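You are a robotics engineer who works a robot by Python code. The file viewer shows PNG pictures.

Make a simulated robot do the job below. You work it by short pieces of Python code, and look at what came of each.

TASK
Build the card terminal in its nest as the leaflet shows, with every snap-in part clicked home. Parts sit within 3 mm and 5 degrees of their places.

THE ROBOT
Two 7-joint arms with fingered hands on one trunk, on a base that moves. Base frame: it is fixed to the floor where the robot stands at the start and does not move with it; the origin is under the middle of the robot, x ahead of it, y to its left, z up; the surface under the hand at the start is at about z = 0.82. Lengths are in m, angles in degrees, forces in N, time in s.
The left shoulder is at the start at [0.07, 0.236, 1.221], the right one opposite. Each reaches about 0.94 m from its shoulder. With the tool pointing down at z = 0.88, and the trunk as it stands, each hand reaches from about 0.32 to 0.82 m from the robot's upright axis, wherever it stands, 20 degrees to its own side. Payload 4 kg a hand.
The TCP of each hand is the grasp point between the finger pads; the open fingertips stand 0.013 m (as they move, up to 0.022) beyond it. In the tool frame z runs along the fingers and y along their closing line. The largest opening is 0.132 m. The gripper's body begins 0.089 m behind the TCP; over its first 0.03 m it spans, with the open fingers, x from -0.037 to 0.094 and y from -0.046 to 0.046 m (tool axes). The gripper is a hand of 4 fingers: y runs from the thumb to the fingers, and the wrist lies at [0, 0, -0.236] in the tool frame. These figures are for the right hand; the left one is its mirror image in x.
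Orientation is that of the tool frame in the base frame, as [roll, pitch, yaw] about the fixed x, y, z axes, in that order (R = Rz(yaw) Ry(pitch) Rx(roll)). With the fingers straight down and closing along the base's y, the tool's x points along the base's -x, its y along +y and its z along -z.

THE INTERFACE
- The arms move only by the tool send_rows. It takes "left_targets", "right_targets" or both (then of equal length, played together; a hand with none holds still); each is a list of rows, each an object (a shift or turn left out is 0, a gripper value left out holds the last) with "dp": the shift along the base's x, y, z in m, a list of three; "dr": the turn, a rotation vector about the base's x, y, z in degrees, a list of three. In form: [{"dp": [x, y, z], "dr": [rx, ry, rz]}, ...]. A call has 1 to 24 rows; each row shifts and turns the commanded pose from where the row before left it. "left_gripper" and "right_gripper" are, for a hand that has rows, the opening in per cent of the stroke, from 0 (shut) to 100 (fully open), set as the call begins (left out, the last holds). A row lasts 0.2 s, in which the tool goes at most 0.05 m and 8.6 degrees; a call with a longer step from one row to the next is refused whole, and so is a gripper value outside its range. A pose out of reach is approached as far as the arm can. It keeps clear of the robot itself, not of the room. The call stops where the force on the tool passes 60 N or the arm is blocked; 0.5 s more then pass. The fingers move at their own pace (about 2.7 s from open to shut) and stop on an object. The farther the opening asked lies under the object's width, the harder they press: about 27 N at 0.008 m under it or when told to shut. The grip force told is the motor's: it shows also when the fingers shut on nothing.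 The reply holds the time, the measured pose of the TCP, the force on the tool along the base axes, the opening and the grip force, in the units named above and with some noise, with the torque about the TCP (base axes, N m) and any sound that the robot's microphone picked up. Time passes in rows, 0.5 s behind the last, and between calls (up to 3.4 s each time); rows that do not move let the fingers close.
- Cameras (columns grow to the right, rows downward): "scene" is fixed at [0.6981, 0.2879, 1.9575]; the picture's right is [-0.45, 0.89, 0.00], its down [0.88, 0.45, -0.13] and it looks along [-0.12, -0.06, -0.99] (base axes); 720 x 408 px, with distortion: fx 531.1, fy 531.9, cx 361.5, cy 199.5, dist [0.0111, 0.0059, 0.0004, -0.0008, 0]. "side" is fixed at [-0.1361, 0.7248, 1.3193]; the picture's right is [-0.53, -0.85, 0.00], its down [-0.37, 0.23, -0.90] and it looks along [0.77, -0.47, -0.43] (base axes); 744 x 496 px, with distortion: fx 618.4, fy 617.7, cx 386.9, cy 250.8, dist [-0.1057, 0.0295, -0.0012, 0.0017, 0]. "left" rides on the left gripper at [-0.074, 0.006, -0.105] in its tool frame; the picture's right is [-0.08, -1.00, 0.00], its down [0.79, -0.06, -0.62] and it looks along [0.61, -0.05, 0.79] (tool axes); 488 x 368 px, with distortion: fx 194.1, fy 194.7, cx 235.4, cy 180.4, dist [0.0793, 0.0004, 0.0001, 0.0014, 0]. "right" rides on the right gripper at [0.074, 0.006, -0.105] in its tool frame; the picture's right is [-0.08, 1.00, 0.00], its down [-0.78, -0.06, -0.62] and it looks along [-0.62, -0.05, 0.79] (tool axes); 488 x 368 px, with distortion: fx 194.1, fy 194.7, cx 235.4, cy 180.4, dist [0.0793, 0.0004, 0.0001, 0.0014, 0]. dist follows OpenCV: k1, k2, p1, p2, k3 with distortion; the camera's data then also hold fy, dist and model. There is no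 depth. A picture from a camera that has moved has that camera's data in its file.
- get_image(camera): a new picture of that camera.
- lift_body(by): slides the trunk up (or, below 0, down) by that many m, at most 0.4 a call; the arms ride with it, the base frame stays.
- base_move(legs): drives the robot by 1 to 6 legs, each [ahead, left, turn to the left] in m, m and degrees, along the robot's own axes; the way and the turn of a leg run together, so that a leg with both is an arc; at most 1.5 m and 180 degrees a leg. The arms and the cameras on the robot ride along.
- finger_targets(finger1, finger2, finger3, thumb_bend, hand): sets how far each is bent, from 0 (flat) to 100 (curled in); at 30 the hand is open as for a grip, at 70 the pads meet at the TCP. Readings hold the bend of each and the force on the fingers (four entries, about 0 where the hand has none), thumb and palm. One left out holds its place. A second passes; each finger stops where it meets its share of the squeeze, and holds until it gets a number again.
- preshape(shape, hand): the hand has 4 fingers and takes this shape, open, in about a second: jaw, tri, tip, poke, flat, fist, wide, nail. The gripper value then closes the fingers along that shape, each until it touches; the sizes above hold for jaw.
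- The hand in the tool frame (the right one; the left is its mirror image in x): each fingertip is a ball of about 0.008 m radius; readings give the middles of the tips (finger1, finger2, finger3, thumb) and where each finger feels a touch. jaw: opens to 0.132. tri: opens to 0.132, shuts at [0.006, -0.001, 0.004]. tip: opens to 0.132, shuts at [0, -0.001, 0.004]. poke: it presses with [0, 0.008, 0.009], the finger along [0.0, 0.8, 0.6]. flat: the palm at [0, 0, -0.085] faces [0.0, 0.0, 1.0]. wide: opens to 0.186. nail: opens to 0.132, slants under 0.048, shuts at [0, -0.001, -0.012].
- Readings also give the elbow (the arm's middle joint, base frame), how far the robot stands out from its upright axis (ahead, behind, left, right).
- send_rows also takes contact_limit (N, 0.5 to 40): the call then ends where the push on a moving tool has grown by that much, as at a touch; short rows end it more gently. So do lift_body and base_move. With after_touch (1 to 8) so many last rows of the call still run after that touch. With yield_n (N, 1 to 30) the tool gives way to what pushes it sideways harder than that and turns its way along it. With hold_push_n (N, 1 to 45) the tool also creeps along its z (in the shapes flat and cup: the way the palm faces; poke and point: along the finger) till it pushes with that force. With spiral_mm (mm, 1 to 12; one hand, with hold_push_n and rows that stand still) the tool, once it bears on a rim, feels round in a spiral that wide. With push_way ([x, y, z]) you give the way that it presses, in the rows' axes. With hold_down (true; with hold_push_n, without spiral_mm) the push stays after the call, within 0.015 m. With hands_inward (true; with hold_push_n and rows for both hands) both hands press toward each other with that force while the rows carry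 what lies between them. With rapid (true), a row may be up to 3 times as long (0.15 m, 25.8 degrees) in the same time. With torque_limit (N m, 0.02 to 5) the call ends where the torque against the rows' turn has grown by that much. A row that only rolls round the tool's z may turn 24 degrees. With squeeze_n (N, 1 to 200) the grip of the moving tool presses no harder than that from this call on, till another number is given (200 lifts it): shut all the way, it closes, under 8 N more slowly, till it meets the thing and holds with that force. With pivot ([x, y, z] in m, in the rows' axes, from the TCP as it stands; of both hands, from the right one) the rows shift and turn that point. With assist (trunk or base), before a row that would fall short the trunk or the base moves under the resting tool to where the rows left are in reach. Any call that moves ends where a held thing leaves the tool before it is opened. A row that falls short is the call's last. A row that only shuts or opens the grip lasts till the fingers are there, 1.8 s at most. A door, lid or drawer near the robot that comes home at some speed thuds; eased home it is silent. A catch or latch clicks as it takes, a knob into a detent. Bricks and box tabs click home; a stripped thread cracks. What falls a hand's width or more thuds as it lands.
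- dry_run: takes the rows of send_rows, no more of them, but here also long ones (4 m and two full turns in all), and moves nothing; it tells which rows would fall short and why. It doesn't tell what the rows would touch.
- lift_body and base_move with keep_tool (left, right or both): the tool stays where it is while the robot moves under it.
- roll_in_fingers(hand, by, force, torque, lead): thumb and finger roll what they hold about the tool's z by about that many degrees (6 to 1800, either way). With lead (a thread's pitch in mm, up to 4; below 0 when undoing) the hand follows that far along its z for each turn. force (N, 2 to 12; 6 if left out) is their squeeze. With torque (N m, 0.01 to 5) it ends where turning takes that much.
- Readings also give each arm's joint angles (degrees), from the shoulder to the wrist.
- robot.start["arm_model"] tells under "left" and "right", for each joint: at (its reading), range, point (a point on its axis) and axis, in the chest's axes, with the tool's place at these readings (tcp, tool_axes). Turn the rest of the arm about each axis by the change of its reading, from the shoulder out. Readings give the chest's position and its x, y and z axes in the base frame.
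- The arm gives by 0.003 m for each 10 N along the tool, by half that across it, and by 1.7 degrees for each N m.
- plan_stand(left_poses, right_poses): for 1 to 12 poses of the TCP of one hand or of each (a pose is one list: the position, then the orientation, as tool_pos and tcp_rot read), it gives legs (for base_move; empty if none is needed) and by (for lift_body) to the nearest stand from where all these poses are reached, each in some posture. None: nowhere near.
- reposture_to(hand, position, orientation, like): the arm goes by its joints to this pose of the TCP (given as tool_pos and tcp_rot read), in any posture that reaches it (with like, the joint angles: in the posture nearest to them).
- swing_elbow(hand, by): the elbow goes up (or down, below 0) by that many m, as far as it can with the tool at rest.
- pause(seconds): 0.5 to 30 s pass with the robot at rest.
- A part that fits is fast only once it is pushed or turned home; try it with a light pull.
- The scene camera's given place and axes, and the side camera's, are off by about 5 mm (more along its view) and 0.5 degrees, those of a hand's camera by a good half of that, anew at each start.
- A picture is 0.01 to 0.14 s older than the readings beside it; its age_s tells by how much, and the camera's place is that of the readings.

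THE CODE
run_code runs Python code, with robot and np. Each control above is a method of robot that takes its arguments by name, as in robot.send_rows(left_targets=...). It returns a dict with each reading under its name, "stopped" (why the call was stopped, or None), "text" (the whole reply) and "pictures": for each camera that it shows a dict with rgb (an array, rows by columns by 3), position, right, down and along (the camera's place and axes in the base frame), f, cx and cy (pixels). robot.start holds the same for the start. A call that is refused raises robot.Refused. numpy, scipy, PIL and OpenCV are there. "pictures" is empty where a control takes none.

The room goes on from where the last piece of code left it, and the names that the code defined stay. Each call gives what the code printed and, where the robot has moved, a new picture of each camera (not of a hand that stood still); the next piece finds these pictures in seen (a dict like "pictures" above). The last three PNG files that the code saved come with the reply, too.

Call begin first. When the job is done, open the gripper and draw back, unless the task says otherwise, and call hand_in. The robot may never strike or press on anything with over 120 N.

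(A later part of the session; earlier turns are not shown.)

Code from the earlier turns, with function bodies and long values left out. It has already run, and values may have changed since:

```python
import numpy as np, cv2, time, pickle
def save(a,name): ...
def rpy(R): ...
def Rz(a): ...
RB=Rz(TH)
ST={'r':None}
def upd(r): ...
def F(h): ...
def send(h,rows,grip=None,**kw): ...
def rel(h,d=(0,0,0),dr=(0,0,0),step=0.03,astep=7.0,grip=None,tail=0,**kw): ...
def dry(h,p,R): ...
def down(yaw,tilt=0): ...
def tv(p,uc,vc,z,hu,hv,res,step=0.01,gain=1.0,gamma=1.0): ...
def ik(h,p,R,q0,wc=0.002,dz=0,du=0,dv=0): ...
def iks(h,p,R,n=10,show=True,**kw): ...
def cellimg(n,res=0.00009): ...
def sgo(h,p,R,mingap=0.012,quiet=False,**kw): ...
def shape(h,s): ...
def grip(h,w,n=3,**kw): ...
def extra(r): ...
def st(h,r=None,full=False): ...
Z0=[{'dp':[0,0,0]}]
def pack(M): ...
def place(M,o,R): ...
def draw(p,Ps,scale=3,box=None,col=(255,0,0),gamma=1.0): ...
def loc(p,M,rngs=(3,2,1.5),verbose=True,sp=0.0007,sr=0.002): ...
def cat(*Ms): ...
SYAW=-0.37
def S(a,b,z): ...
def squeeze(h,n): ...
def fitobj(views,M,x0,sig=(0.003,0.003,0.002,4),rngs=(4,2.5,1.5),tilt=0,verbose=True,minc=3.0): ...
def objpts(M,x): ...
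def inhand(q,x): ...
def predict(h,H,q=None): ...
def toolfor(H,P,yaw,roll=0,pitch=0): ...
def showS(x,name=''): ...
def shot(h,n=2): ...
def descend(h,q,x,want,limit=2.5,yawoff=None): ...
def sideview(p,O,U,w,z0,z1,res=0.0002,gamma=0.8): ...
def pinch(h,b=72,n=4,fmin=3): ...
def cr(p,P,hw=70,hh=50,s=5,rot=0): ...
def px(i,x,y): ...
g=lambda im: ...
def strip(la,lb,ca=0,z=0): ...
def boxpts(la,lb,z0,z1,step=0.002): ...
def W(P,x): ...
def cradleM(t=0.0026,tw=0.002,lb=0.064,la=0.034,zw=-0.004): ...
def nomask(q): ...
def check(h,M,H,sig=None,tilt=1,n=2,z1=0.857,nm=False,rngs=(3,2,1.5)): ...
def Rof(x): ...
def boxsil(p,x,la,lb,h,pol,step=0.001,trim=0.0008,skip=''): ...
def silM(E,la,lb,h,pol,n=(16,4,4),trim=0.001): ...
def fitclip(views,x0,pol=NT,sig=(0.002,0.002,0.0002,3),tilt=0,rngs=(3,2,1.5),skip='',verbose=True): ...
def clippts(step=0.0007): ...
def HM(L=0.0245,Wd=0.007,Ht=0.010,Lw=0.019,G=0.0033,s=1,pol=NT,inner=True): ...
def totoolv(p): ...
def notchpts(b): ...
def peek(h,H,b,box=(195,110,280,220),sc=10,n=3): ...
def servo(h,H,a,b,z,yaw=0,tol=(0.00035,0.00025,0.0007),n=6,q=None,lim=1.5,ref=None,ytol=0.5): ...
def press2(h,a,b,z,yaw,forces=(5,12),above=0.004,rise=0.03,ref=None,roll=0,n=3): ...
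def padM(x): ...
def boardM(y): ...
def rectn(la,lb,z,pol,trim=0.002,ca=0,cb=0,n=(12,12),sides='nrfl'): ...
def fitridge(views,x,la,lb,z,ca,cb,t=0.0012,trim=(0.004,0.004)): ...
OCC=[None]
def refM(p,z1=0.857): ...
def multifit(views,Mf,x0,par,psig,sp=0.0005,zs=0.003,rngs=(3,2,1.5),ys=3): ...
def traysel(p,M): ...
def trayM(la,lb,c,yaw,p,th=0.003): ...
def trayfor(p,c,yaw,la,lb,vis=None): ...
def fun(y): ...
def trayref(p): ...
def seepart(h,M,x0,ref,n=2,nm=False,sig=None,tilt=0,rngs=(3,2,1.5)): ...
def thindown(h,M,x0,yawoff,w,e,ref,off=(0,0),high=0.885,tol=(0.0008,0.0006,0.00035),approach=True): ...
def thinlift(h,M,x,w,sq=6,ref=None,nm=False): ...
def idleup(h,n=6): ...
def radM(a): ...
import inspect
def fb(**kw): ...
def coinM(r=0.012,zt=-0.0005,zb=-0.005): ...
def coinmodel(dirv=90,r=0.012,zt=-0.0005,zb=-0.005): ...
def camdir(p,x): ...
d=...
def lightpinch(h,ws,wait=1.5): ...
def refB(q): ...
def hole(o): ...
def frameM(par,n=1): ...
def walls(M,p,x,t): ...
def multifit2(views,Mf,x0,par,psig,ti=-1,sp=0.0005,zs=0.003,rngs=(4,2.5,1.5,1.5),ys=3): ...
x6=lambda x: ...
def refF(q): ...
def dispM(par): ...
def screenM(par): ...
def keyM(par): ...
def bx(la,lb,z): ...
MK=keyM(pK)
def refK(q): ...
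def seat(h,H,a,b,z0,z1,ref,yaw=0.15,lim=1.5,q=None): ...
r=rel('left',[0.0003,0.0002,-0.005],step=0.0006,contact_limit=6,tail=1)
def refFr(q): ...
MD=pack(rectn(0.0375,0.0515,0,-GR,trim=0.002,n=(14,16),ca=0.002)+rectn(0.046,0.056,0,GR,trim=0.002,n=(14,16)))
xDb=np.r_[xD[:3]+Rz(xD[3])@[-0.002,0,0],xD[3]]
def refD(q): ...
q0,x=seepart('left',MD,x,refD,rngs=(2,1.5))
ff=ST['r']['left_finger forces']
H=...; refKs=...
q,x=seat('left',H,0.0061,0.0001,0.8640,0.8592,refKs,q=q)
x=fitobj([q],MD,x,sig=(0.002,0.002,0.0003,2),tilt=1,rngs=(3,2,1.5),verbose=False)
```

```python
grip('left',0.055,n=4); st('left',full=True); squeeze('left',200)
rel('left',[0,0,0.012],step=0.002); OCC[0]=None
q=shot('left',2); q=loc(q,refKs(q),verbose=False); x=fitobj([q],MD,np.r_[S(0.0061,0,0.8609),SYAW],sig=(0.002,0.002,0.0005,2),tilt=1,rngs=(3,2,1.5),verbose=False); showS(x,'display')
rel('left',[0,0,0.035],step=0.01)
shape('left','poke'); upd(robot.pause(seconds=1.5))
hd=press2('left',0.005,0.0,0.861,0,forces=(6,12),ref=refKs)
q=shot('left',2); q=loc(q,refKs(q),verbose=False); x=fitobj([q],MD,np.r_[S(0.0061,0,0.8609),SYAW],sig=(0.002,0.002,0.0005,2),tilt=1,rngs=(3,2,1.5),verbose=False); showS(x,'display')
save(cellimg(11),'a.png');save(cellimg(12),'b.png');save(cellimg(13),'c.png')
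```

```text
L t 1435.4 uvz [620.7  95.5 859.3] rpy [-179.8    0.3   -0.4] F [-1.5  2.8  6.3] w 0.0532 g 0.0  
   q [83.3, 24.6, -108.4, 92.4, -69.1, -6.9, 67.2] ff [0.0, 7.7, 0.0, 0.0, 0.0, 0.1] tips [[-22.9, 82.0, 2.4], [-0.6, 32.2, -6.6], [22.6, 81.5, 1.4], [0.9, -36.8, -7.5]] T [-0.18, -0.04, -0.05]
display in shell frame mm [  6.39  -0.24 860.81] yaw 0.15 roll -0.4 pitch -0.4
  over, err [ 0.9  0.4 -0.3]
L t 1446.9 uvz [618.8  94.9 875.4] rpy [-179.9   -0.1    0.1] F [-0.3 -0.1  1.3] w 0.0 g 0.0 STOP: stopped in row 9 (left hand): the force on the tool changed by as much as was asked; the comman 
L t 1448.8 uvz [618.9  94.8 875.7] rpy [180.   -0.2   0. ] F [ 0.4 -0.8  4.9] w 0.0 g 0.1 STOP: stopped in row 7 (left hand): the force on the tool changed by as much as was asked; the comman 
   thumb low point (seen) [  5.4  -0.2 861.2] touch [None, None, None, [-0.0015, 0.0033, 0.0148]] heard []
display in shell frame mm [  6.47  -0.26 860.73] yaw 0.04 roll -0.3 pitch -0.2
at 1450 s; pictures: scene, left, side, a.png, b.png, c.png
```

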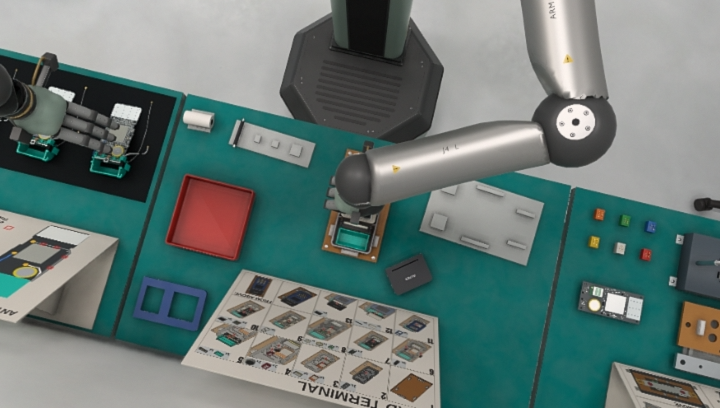

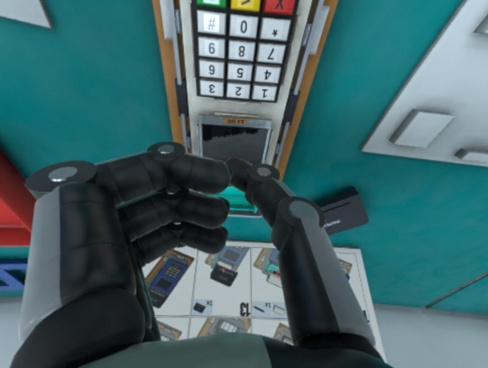

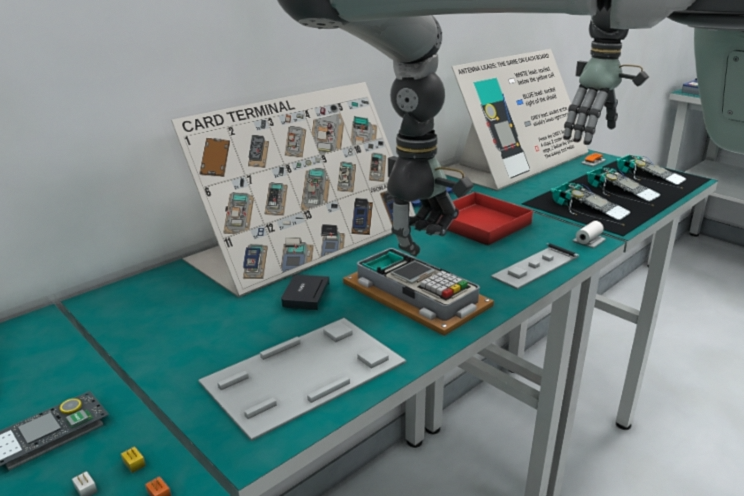

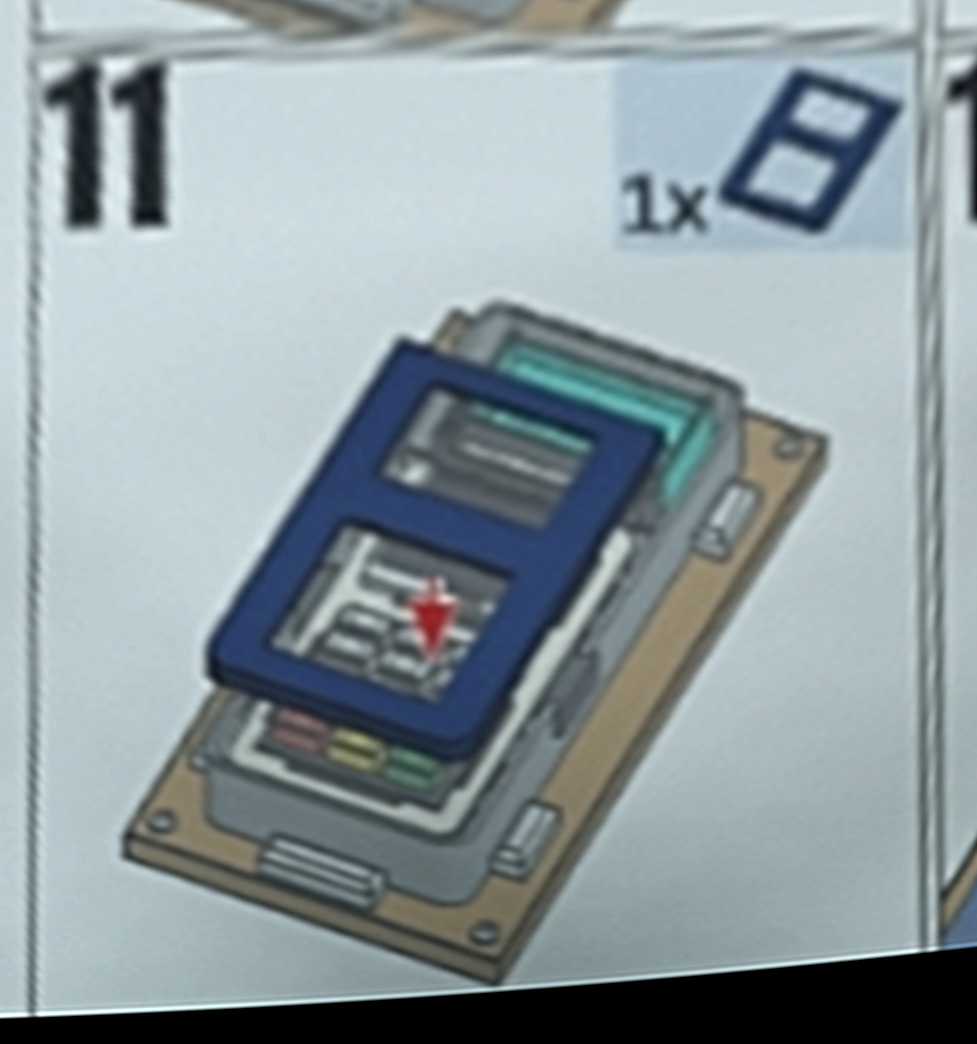

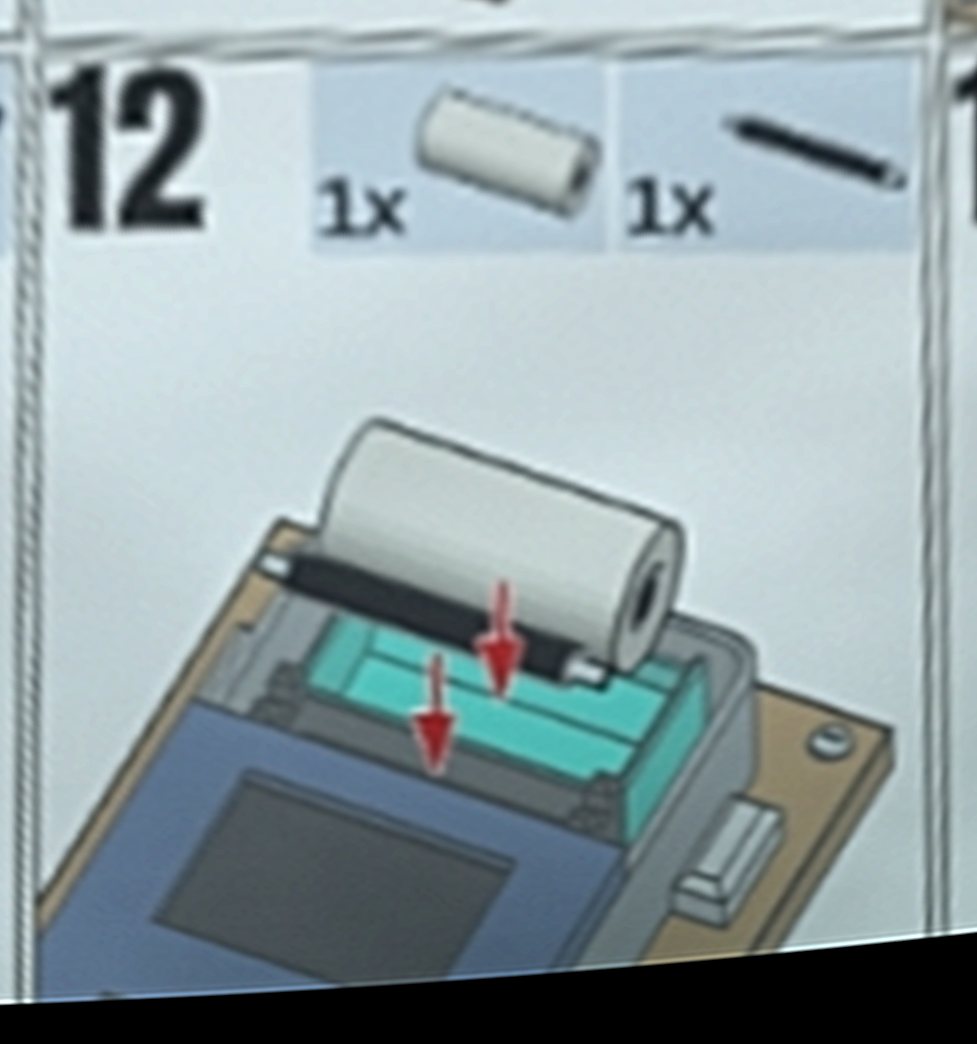

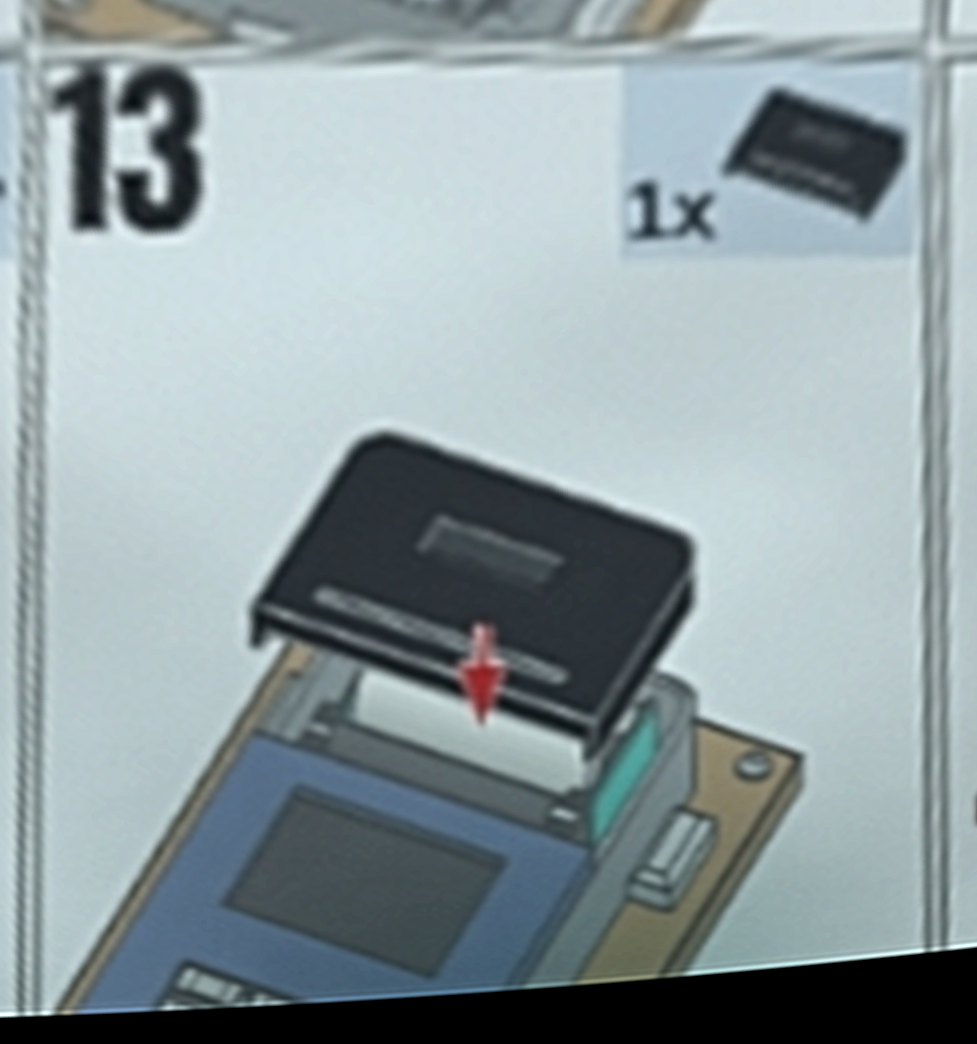

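```python
rel('left',[0,0,0.03]); shape('left','jaw')
sgo('left',[0.56,0.36,1.00],down(-45),astep=8,quiet=True); st('left'); st('right',full=True)
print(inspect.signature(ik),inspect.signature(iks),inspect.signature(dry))
am=robot.start['arm_model']['right']; print([j['range'] for j in am['joints']] if 'joints' in am else am)
def pose6(p,R): 
    return list(map(float,RB@np.array(p)))+list(map(float,rpy(RB@R)))
pl=robot.plan_stand(right_poses=[pose6([0.905,-0.244,0.826],down(180)),pose6([0.905,-0.244,0.90],down(180)),pose6(S(-0.021,0,0.86),down(270))]); print(pl['text'] if isinstance(pl,dict) and 'text' in pl else pl)
print(ST['r']['robot x, y, heading'])
```

```text
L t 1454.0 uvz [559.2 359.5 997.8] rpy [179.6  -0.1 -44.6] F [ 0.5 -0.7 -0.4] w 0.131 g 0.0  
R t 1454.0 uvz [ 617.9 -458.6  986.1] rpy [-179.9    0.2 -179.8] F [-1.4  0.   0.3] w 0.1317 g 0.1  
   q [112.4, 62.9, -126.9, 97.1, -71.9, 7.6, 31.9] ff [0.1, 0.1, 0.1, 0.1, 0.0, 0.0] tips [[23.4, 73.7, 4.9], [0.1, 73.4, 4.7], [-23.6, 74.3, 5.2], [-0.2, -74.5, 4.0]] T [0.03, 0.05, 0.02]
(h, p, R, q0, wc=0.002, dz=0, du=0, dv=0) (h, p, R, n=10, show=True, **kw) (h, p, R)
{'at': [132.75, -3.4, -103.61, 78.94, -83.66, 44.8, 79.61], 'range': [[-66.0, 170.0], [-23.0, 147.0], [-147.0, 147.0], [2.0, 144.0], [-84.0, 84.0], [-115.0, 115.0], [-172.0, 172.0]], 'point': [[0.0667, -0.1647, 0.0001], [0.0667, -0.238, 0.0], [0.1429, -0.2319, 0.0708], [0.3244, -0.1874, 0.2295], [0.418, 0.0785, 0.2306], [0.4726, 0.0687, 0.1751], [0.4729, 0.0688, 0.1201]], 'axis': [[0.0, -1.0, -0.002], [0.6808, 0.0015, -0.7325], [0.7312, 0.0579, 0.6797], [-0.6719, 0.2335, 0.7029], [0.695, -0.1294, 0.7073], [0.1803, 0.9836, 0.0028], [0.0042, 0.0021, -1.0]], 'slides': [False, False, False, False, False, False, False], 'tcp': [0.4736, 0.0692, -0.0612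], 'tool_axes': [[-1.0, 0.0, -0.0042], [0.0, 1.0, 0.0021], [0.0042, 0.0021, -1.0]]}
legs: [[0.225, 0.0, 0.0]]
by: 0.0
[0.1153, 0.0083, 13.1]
at 1454 s; pictures: scene, left, side
```

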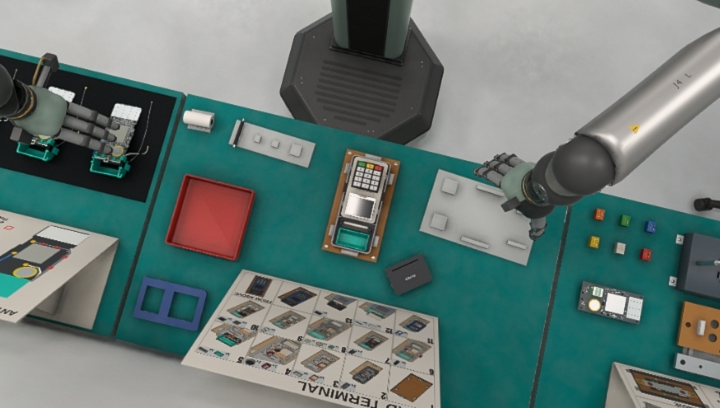

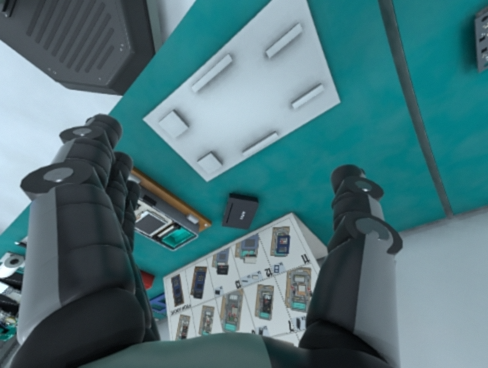

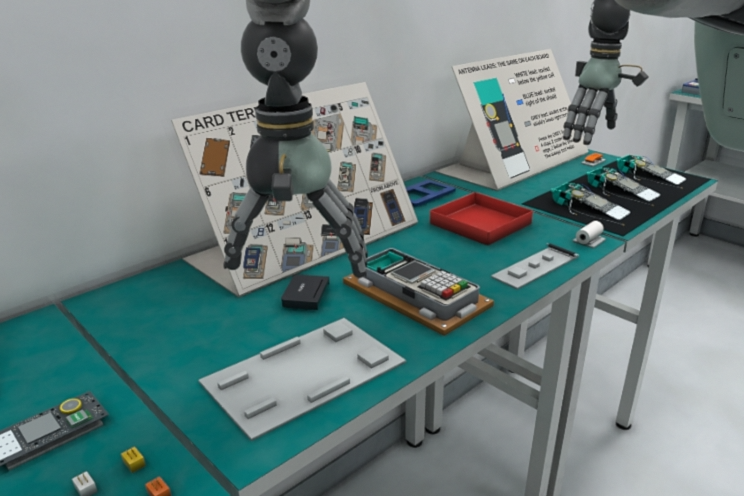

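```python
q0=np.array(ST['r']['right_joint angles'])
for du,dz in [(0.05,-0.2),(0.08,-0.15),(0.08,-0.2),(0.11,-0.11),(0.11,-0.15)]:
    print('--',du,dz)
    for nm,p,R in [('pick',[0.905,-0.244,0.826],down(180)),('over',[0.905,-0.244,0.90],down(180)),('seat',S(-0.021,0,0.86),down(270))]:
        o=ik('right',np.array(p),R,q0,du=du,dz=dz); print(nm,[np.round(a,4).tolist() if np.ndim(a) else round(float(a),4) for a in o])
s=robot.get_image(camera='side')['pictures']['side']['rgb']
print(ST['r']['stands out'])
```

```text
-- 0.05 -0.2
pick [[97.3258, 0.1129, -147.0, 25.2702, -63.7663, 53.0181, 35.1411], 0.0063, 0.0]
over [[104.9037, 0.5008, -147.0, 28.2508, -69.4773, 55.6185, 31.7433], 0.0098, 0.0]
seat [[117.2284, -9.6692, -112.1432, 94.182, -61.2858, 24.843, 14.7356], 0.0, 13.3308]
-- 0.08 -0.15
pick [[95.8073, 6.4953, -134.2587, 36.1074, -65.8915, 37.707, 35.4849], 0.0001, 12.7413]
over [[104.8436, 6.8881, -138.2755, 41.6702, -67.5492, 43.7065, 37.1658], 0.0001, 8.7245]
seat [[110.4129, -10.4452, -112.0186, 97.7924, -61.972, 16.5185, 18.2464], 0.0, 12.5548]
-- 0.08 -0.2
pick [[101.9604, 7.1255, -136.3642, 40.3469, -67.3525, 41.1012, 36.6088], 0.0001, 10.6358]
over [[110.5845, 5.4196, -143.7206, 43.1262, -67.021, 50.731, 38.2123], 0.0001, 3.2794]
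seat [[118.131, -9.4743, -110.424, 99.5817, -60.6377, 23.2896, 19.9223], 0.0, 13.5257]
-- 0.11 -0.11
pick [[92.9002, 14.6229, -122.2051, 48.3422, -67.3133, 22.3957, 37.3286], 0.0, 16.6867]
over [[103.0135, 15.4211, -127.5485, 55.2425, -68.1752, 29.1949, 41.1971], 0.0, 15.8248]
seat [[104.3568, -11.6002, -112.2721, 100.2771, -62.9946, 9.5246, 21.2091], 0.0, 11.3998]
-- 0.11 -0.15
pick [[98.4663, 15.3787, -125.0794, 52.7269, -67.7755, 25.8351, 39.805], 0.0, 16.2245]
over [[108.1265, 14.858, -130.5563, 56.9906, -68.6578, 33.6332, 42.089], 0.0, 15.3422]
seat [[111.0799, -10.9334, -110.7359, 102.6861, -61.5725, 14.9665, 23.4059], 0.0, 12.0666]
[0.557, 0.288, 0.626, 0.612]
at 1454 s; pictures: none, as the robot has not moved
```

```python
sgo('left',[0.50,0.42,1.09],down(-45),quiet=True); sgo('right',[0.62,-0.30,1.09],down(180),quiet=True)
upd(robot.lift_body(by=-0.12)); print(ST['r']['stopped'],ST['r']['trunk travel left (down, up)'])
upd(robot.base_move(legs=[[0.10,0,0]],contact_limit=15)); print(ST['r']['stopped'],ST['r']['robot x, y, heading'],extra(ST['r']))
st('left'); st('right',full=True)
```

```text
Traceback (most recent call last):
  File "code247", line 2, in <module>
    sgo('left',[0.50,0.42,1.09],down(-45),quiet=True); sgo('right',[0.62,-0.30,1.09],down(180),quiet=True)
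    ~~~^^^^^^^^^^^^^^^^^^^^^^^^^^^^^^^^^^^^^^^^^^^^^^
RuntimeError: left hand would fall short: row 3 (row 3: joint 3, 5 at its end (1 is at the shoulder); short by 0.028 m and 0.0 degrees; another posture of the arm reaches the last pose; with assist the robot looks for a place from which the rows are in reach)
left fingertips at the last pose, as now bent (base frame): [[0.333, 0.475, 1.086], [0.352, 0.463, 1.086], [0.372, 0.451, 1.086], [0.431, 0.589, 1.088]]
at 1454 s; pictures: scene, side
```

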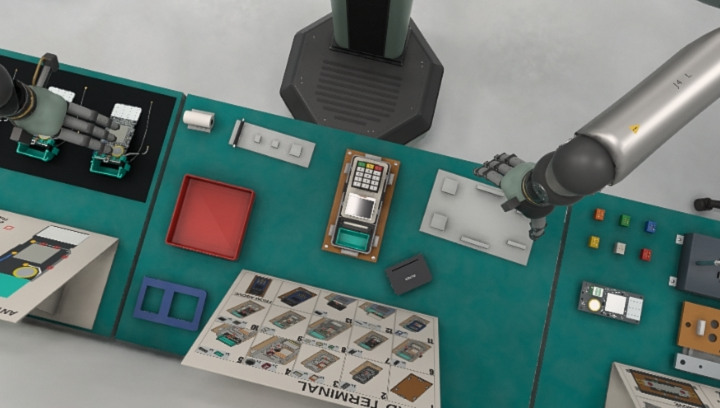

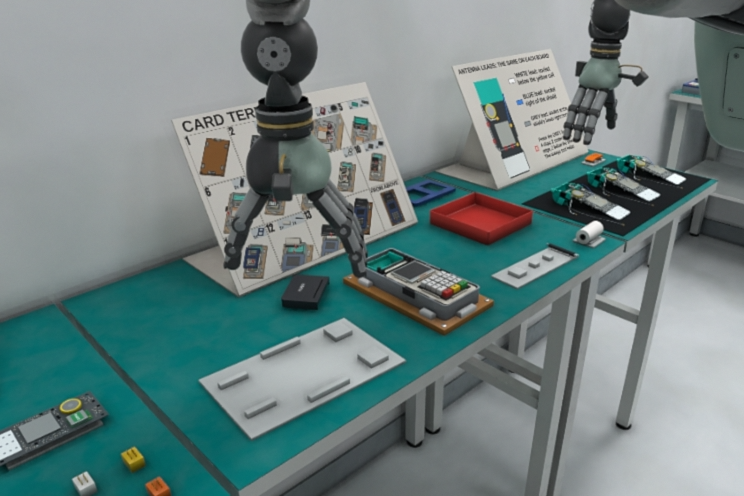

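```python
sgo('left',[0.56,0.41,1.03],down(-45),quiet=True); sgo('right',[0.62,-0.30,1.035],down(180),quiet=True)
upd(robot.lift_body(by=-0.115)); print(ST['r']['stopped'],ST['r']['trunk travel left (down, up)'])
upd(robot.base_move(legs=[[0.10,0,0]],contact_limit=15)); print(ST['r']['stopped'],ST['r']['robot x, y, heading'],extra(ST['r']))
st('left'); st('right',full=True)
```

```text
None [-0.692, 0.248]
None [0.2142, 0.0301, 12.9] []
L t 1462.0 uvz [662.7 411.3 915.2] rpy [-179.9   -0.1  -45. ] F [-0.3  0.3 -0.1] w 0.131 g 0.0  
R t 1462.0 uvz [ 719.9 -300.8  919.6] rpy [-179.8    0.2 -179.8] F [ 0.3 -0.2  0. ] w 0.1317 g 0.0  
   q [114.9, 48.2, -120.3, 109.2, -73.9, 11.4, 58.1] ff [0.0, 0.0, 0.1, 0.0, 0.1, 0.0] tips [[23.4, 73.7, 4.9], [0.1, 73.4, 4.7], [-23.6, 74.3, 5.2], [-0.2, -74.5, 4.0]] T [-0.01, -0.01, -0.02]
at 1462 s; pictures: scene, right, left, side
```

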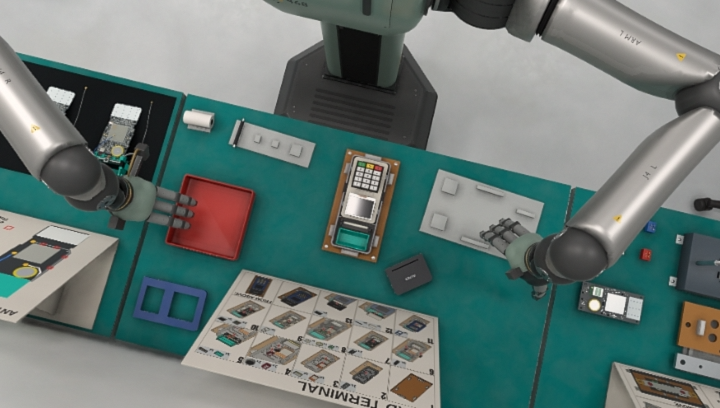

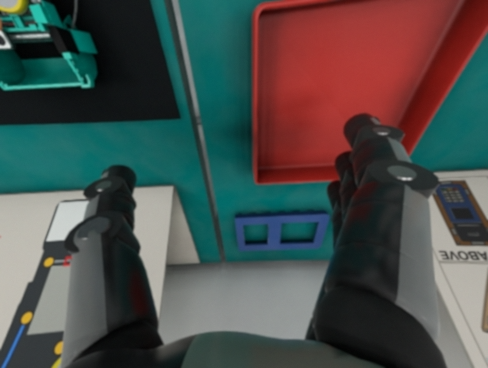

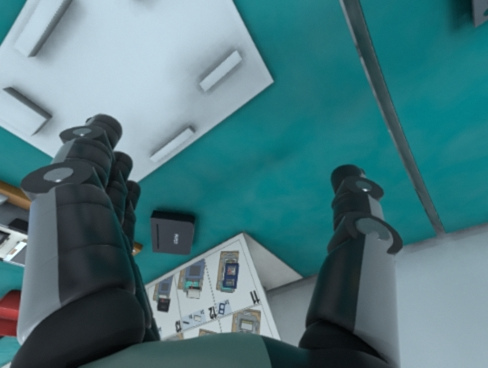

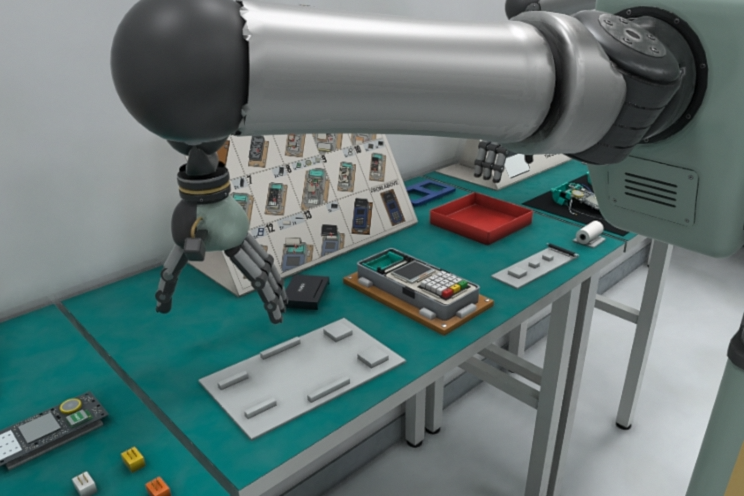

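```python
CV=[]
for (u,v,z,yaw) in [(0.80,-0.25,0.895,180),(0.86,-0.25,0.885,180),(0.905,-0.25,0.885,180),(0.915,-0.25,0.860,180),(0.895,-0.25,0.875,215),(0.895,-0.25,0.875,150)]:
    sgo('right',[u,v,z],down(yaw),astep=6,quiet=True,step=0.02); CV.append(shot('right',3))
sgo('right',[0.895,-0.25,0.875],down(180),astep=6); st('right',full=True)
save(np.vstack([np.hstack([p['rgb'] for p in CV[:3]]),np.hstack([p['rgb'] for p in CV[3:]])]),'a.png')
save(tv(CV[2],0.905,-0.244,0.830,0.055,0.08,0.00014,step=0.01,gamma=0.7),'b.png')
```

```text
R t 1473.0 uvz [ 895.2 -248.2  874.1] rpy [179.9   0.  179.9] F [ 0.5  0.6 -1.1] w 0.1317 g 0.1  
R t 1473.0 uvz [ 895.2 -248.2  874.1] rpy [179.9   0.  179.9] F [ 0.5  0.6 -1.1] w 0.1317 g 0.1  
   q [99.4, 17.7, -121.1, 53.8, -71.7, 23.7, 37.6] ff [0.0, 0.0, 0.1, 0.0, 0.0, 0.1] tips [[23.4, 73.7, 4.9], [0.1, 73.4, 4.7], [-23.6, 74.3, 5.2], [-0.2, -74.5, 4.0]] T [-0.03, -0.02, -0.02]
at 1473 s; pictures: scene, right, side, a.png, b.png
```

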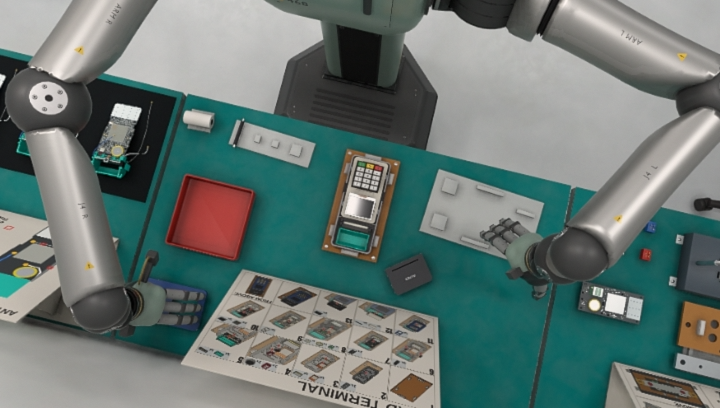

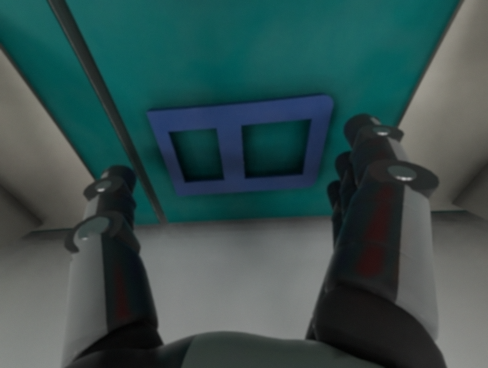

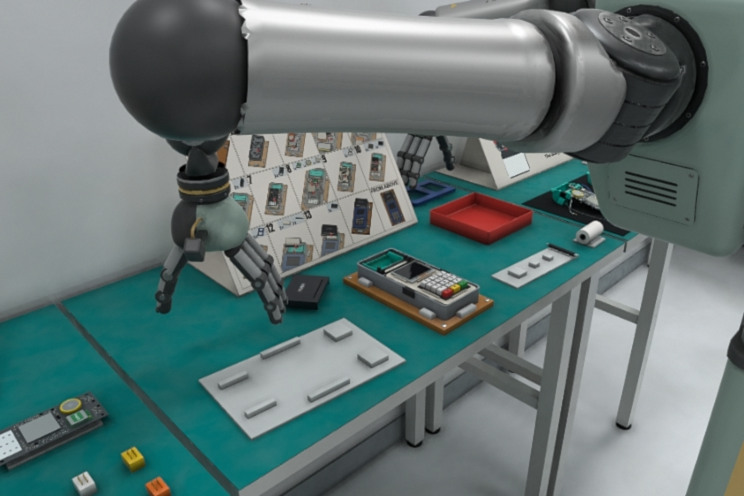

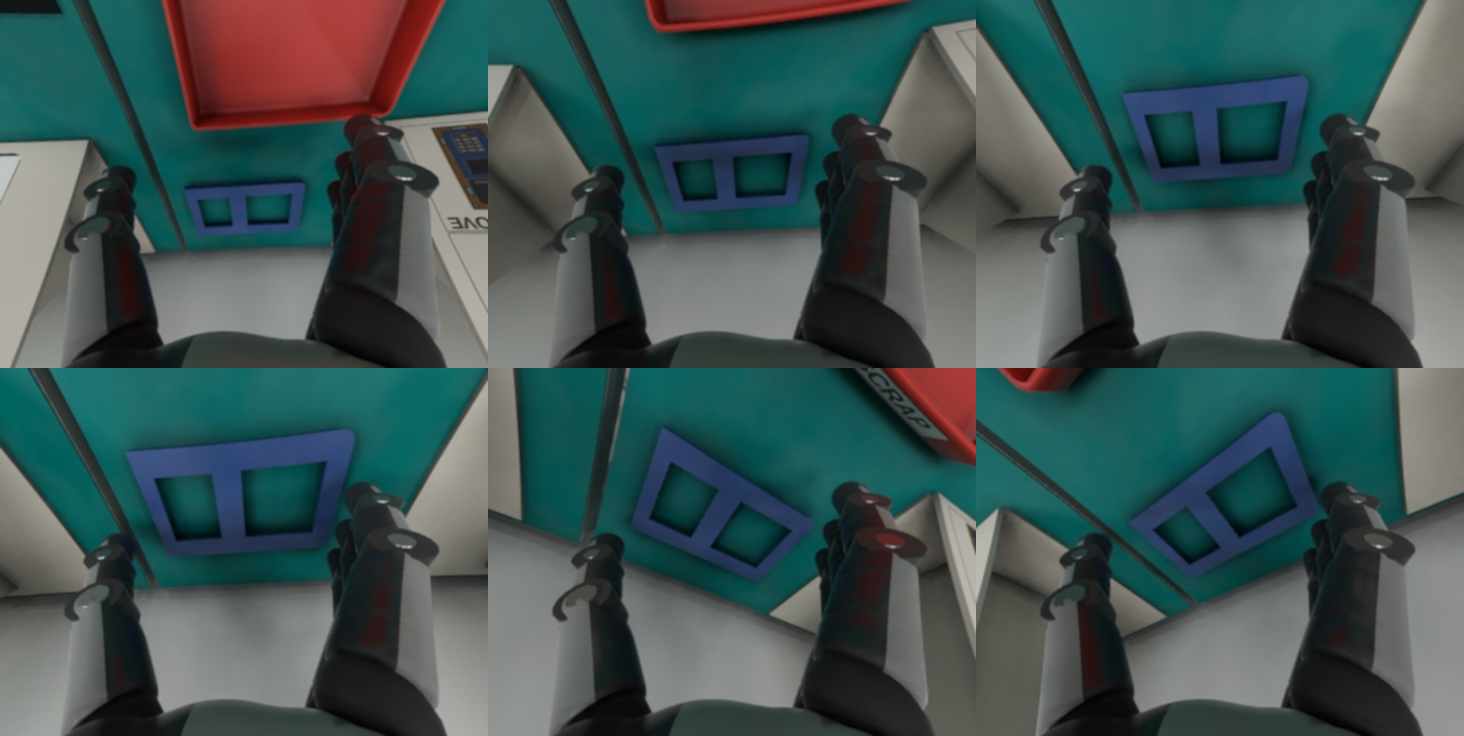

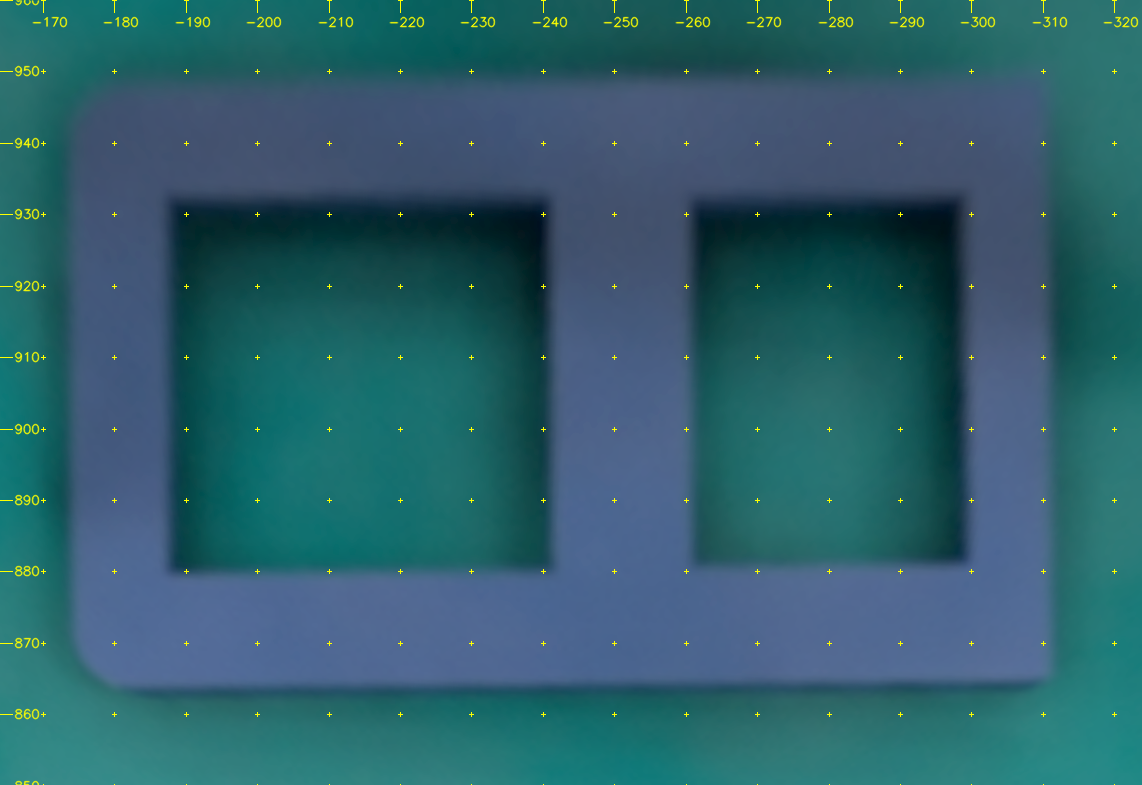

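```python
BL=np.array([0.5,-0.1,0.5])
def coverM(par,pol=BL):
    L,Wd,c1,l1,w1,c2,l2,w2,t=par
    return pack(rectn(L,Wd,0,pol,trim=0.010,n=(30,14))+hole(rectn(l1,w1,0,pol,ca=c1,trim=0.002,n=(12,12)))+hole(rectn(l2,w2,0,pol,ca=c2,trim=0.002,n=(10,12))))
xC,pC,CVs=multifit2(CV,coverM,[0.9065,-0.2425,0.830,-89.7],[0.137,0.084,-0.028,0.054,0.053,0.0375,0.038,0.052,0],[0.003]*8+[1e-7],zs=0.005)
xC,pC,CVs=multifit2(CV,coverM,xC,pC,[0.002]*8+[1e-7],zs=0.005)
save(draw(CVs[3],objpts(coverM(pC),x6(xC)),scale=5,box=(110,45,375,205),gamma=0.6),'a.png')
p=CVs[0]
save(draw(p,np.vstack([objpts(coverM(pC),x6(xC)),W(bx(pC[0],pC[1],0.8202-xC[2]),x6(xC))]),scale=9,box=(170,165,325,250),gamma=0.6),'b.png')
```

```text
fit n 1076 inl 1.00 med 0.12
  pose [ 906.13 -242.78  830.98] -89.57 par [136.6   84.43 -28.    53.31  52.29  37.48  38.23  51.3    0.  ] sd [0.61 0.39 0.15 0.26 0.27 0.19 0.21 0.27 0.  ] zsd 0.69
  shifts [[0.1, 0.1, -0.0], [0.4, 0.0, 0.0], [0.1, 0.4, -0.5], [-0.4, 0.1, 0.2], [-0.3, -0.6, 0.1], [0.1, 0.0, 0.2]]
  fit n 1076 inl 1.00 med 0.12
  pose [ 906.09 -242.79  831.04] -89.57 par [136.54  84.39 -27.99  53.29  52.26  37.46  38.21  51.27   0.  ] sd [0.58 0.37 0.14 0.25 0.26 0.18 0.2  0.26 0.  ] zsd 0.66
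  shifts [[0.0, 0.1, -0.0], [0.4, 0.0, 0.0], [0.1, 0.4, -0.5], [-0.4, 0.1, 0.2], [-0.3, -0.7, 0.1], [0.1, 0.1, 0.2]]
at 1473 s; pictures: a.png, b.png
```

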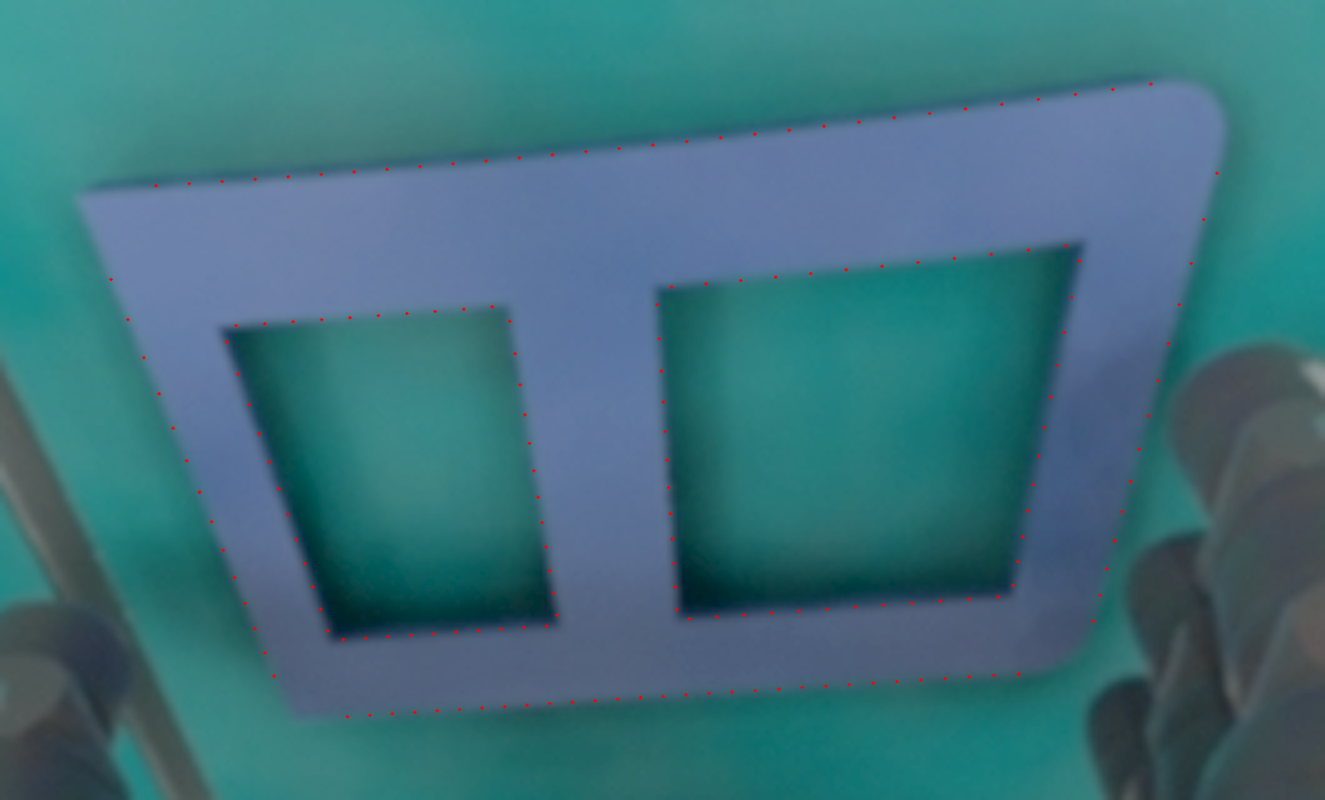

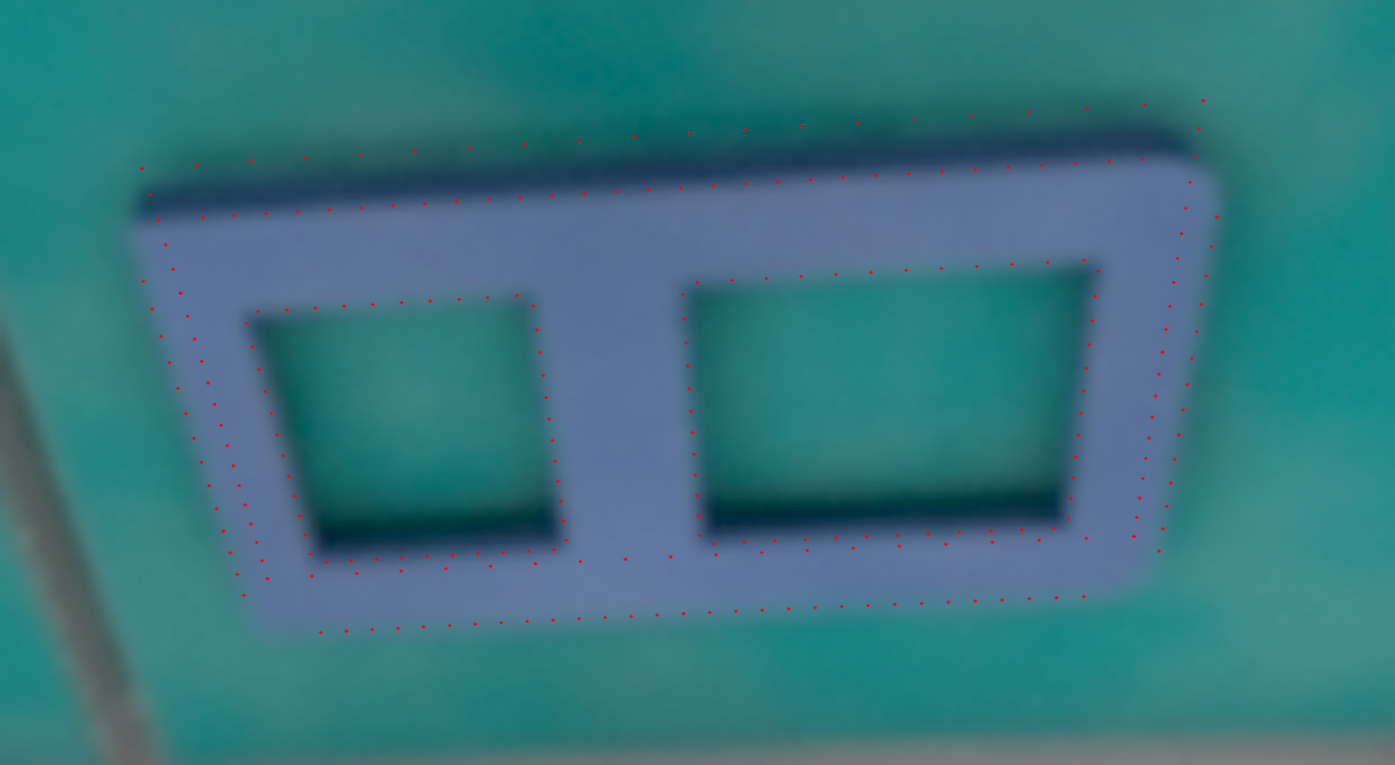

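```python
pC[-1]=0; MCV=coverM(pC)
def refC(q): return place(MCV,xC[:3],Rz(xC[3]))
shape('right','nail'); grip('right',0.009,n=3)
R=down(xC[3]+270); p=xC[:3]-R@np.array([0,0.0085,0])
sgo('right',p+[0,0,0.006],R,step=0.01,quiet=True)
q,x=seepart('right',MCV,xC,refC)
d=p-q['tcp']; r=rel('right',[d[0],d[1],0],tail=1)
r=rel('right',[0,0,-0.013],step=0.0007,contact_limit=1.5); st('right',full=True); print(r.get('right_touch'))
r=send('right',Z0*2 if isinstance(Z0,list) else Z0); print(r.get('right_touch'),r.get('right_mean force'))
q,x=seepart('right',MCV,xC,refC)
save(draw(q,objpts(MCV,x),scale=5,box=(100,105,400,255),gamma=0.7),'a.png')
```

```text
Traceback (most recent call last):
  File "code251", line 6, in <module>
    sgo('right',p+[0,0,0.006],R,step=0.01,quiet=True)
    ~~~^^^^^^^^^^^^^^^^^^^^^^^^^^^^^^^^^^^^^^^^^^^^^^
RuntimeError: leaflet gap 0.011
at 1477 s; pictures: scene, right, side
```

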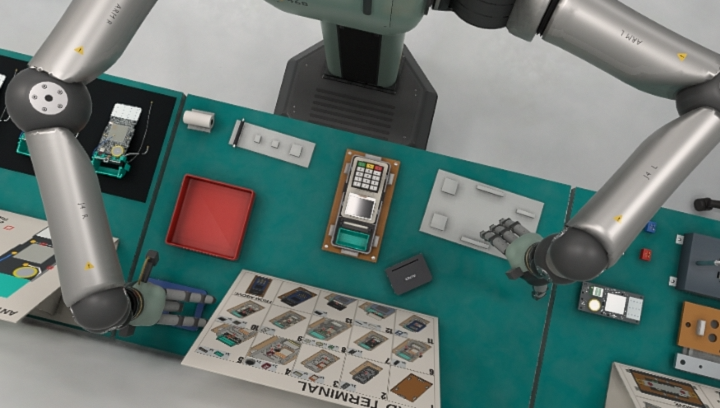

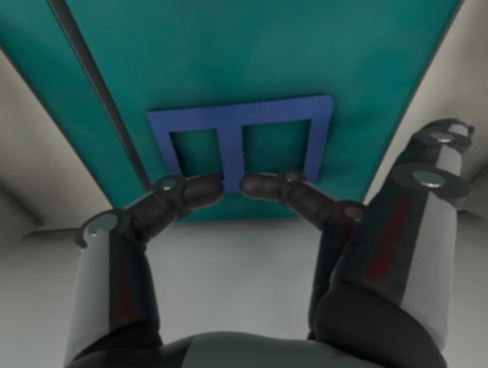

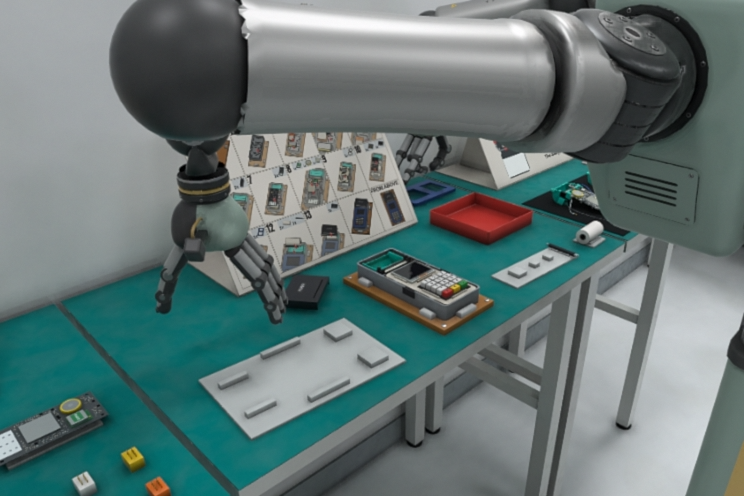

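```python
sgo('right',p+[0,0,0.006],R,step=0.01,quiet=True,mingap=0.006)
q,x=seepart('right',MCV,xC,refC)
d=p-q['tcp']; r=rel('right',[d[0],d[1],0],tail=1)
r=rel('right',[0,0,-0.013],step=0.0007,contact_limit=1.5); st('right',full=True); print(r.get('right_touch'))
q,x=seepart('right',MCV,xC,refC)
save(draw(q,objpts(MCV,x),scale=5,box=(100,105,400,255),gamma=0.7),'a.png')
```

```text
part [ 906.09 -242.77  831.04] yaw -89.54 in tool [0.28 9.67 6.82] read-seen [-0.5 -0.1 -0.6]
R t 1483.7 uvz [ 904.9 -251.6  827.9] rpy [ 179.9    0.1 -179.2] F [-0.1 -0.1  0.9] w 0.0094 g 0.0 STOP: stopped in row 18 (right hand): the force on the tool changed by as much as was asked; the comm 
   q [94.7, 14.3, -124.6, 46.8, -67.0, 25.7, 35.6] ff [0.0, 0.1, 0.0, 0.1, 0.1, 0.0] tips [[23.1, 100.3, -9.4], [0.0, 11.8, -11.2], [-22.7, 100.2, -10.0], [0.1, -14.6, -12.6]] T [-0.01, 0.02, -0.01]
None
   part [ 906.09 -242.79  831.04] yaw -89.60 in tool [-0.97  8.6  -3.24] read-seen [-0.4 -0.2  0.1]
at 1484 s; pictures: scene, right, side, a.png
```

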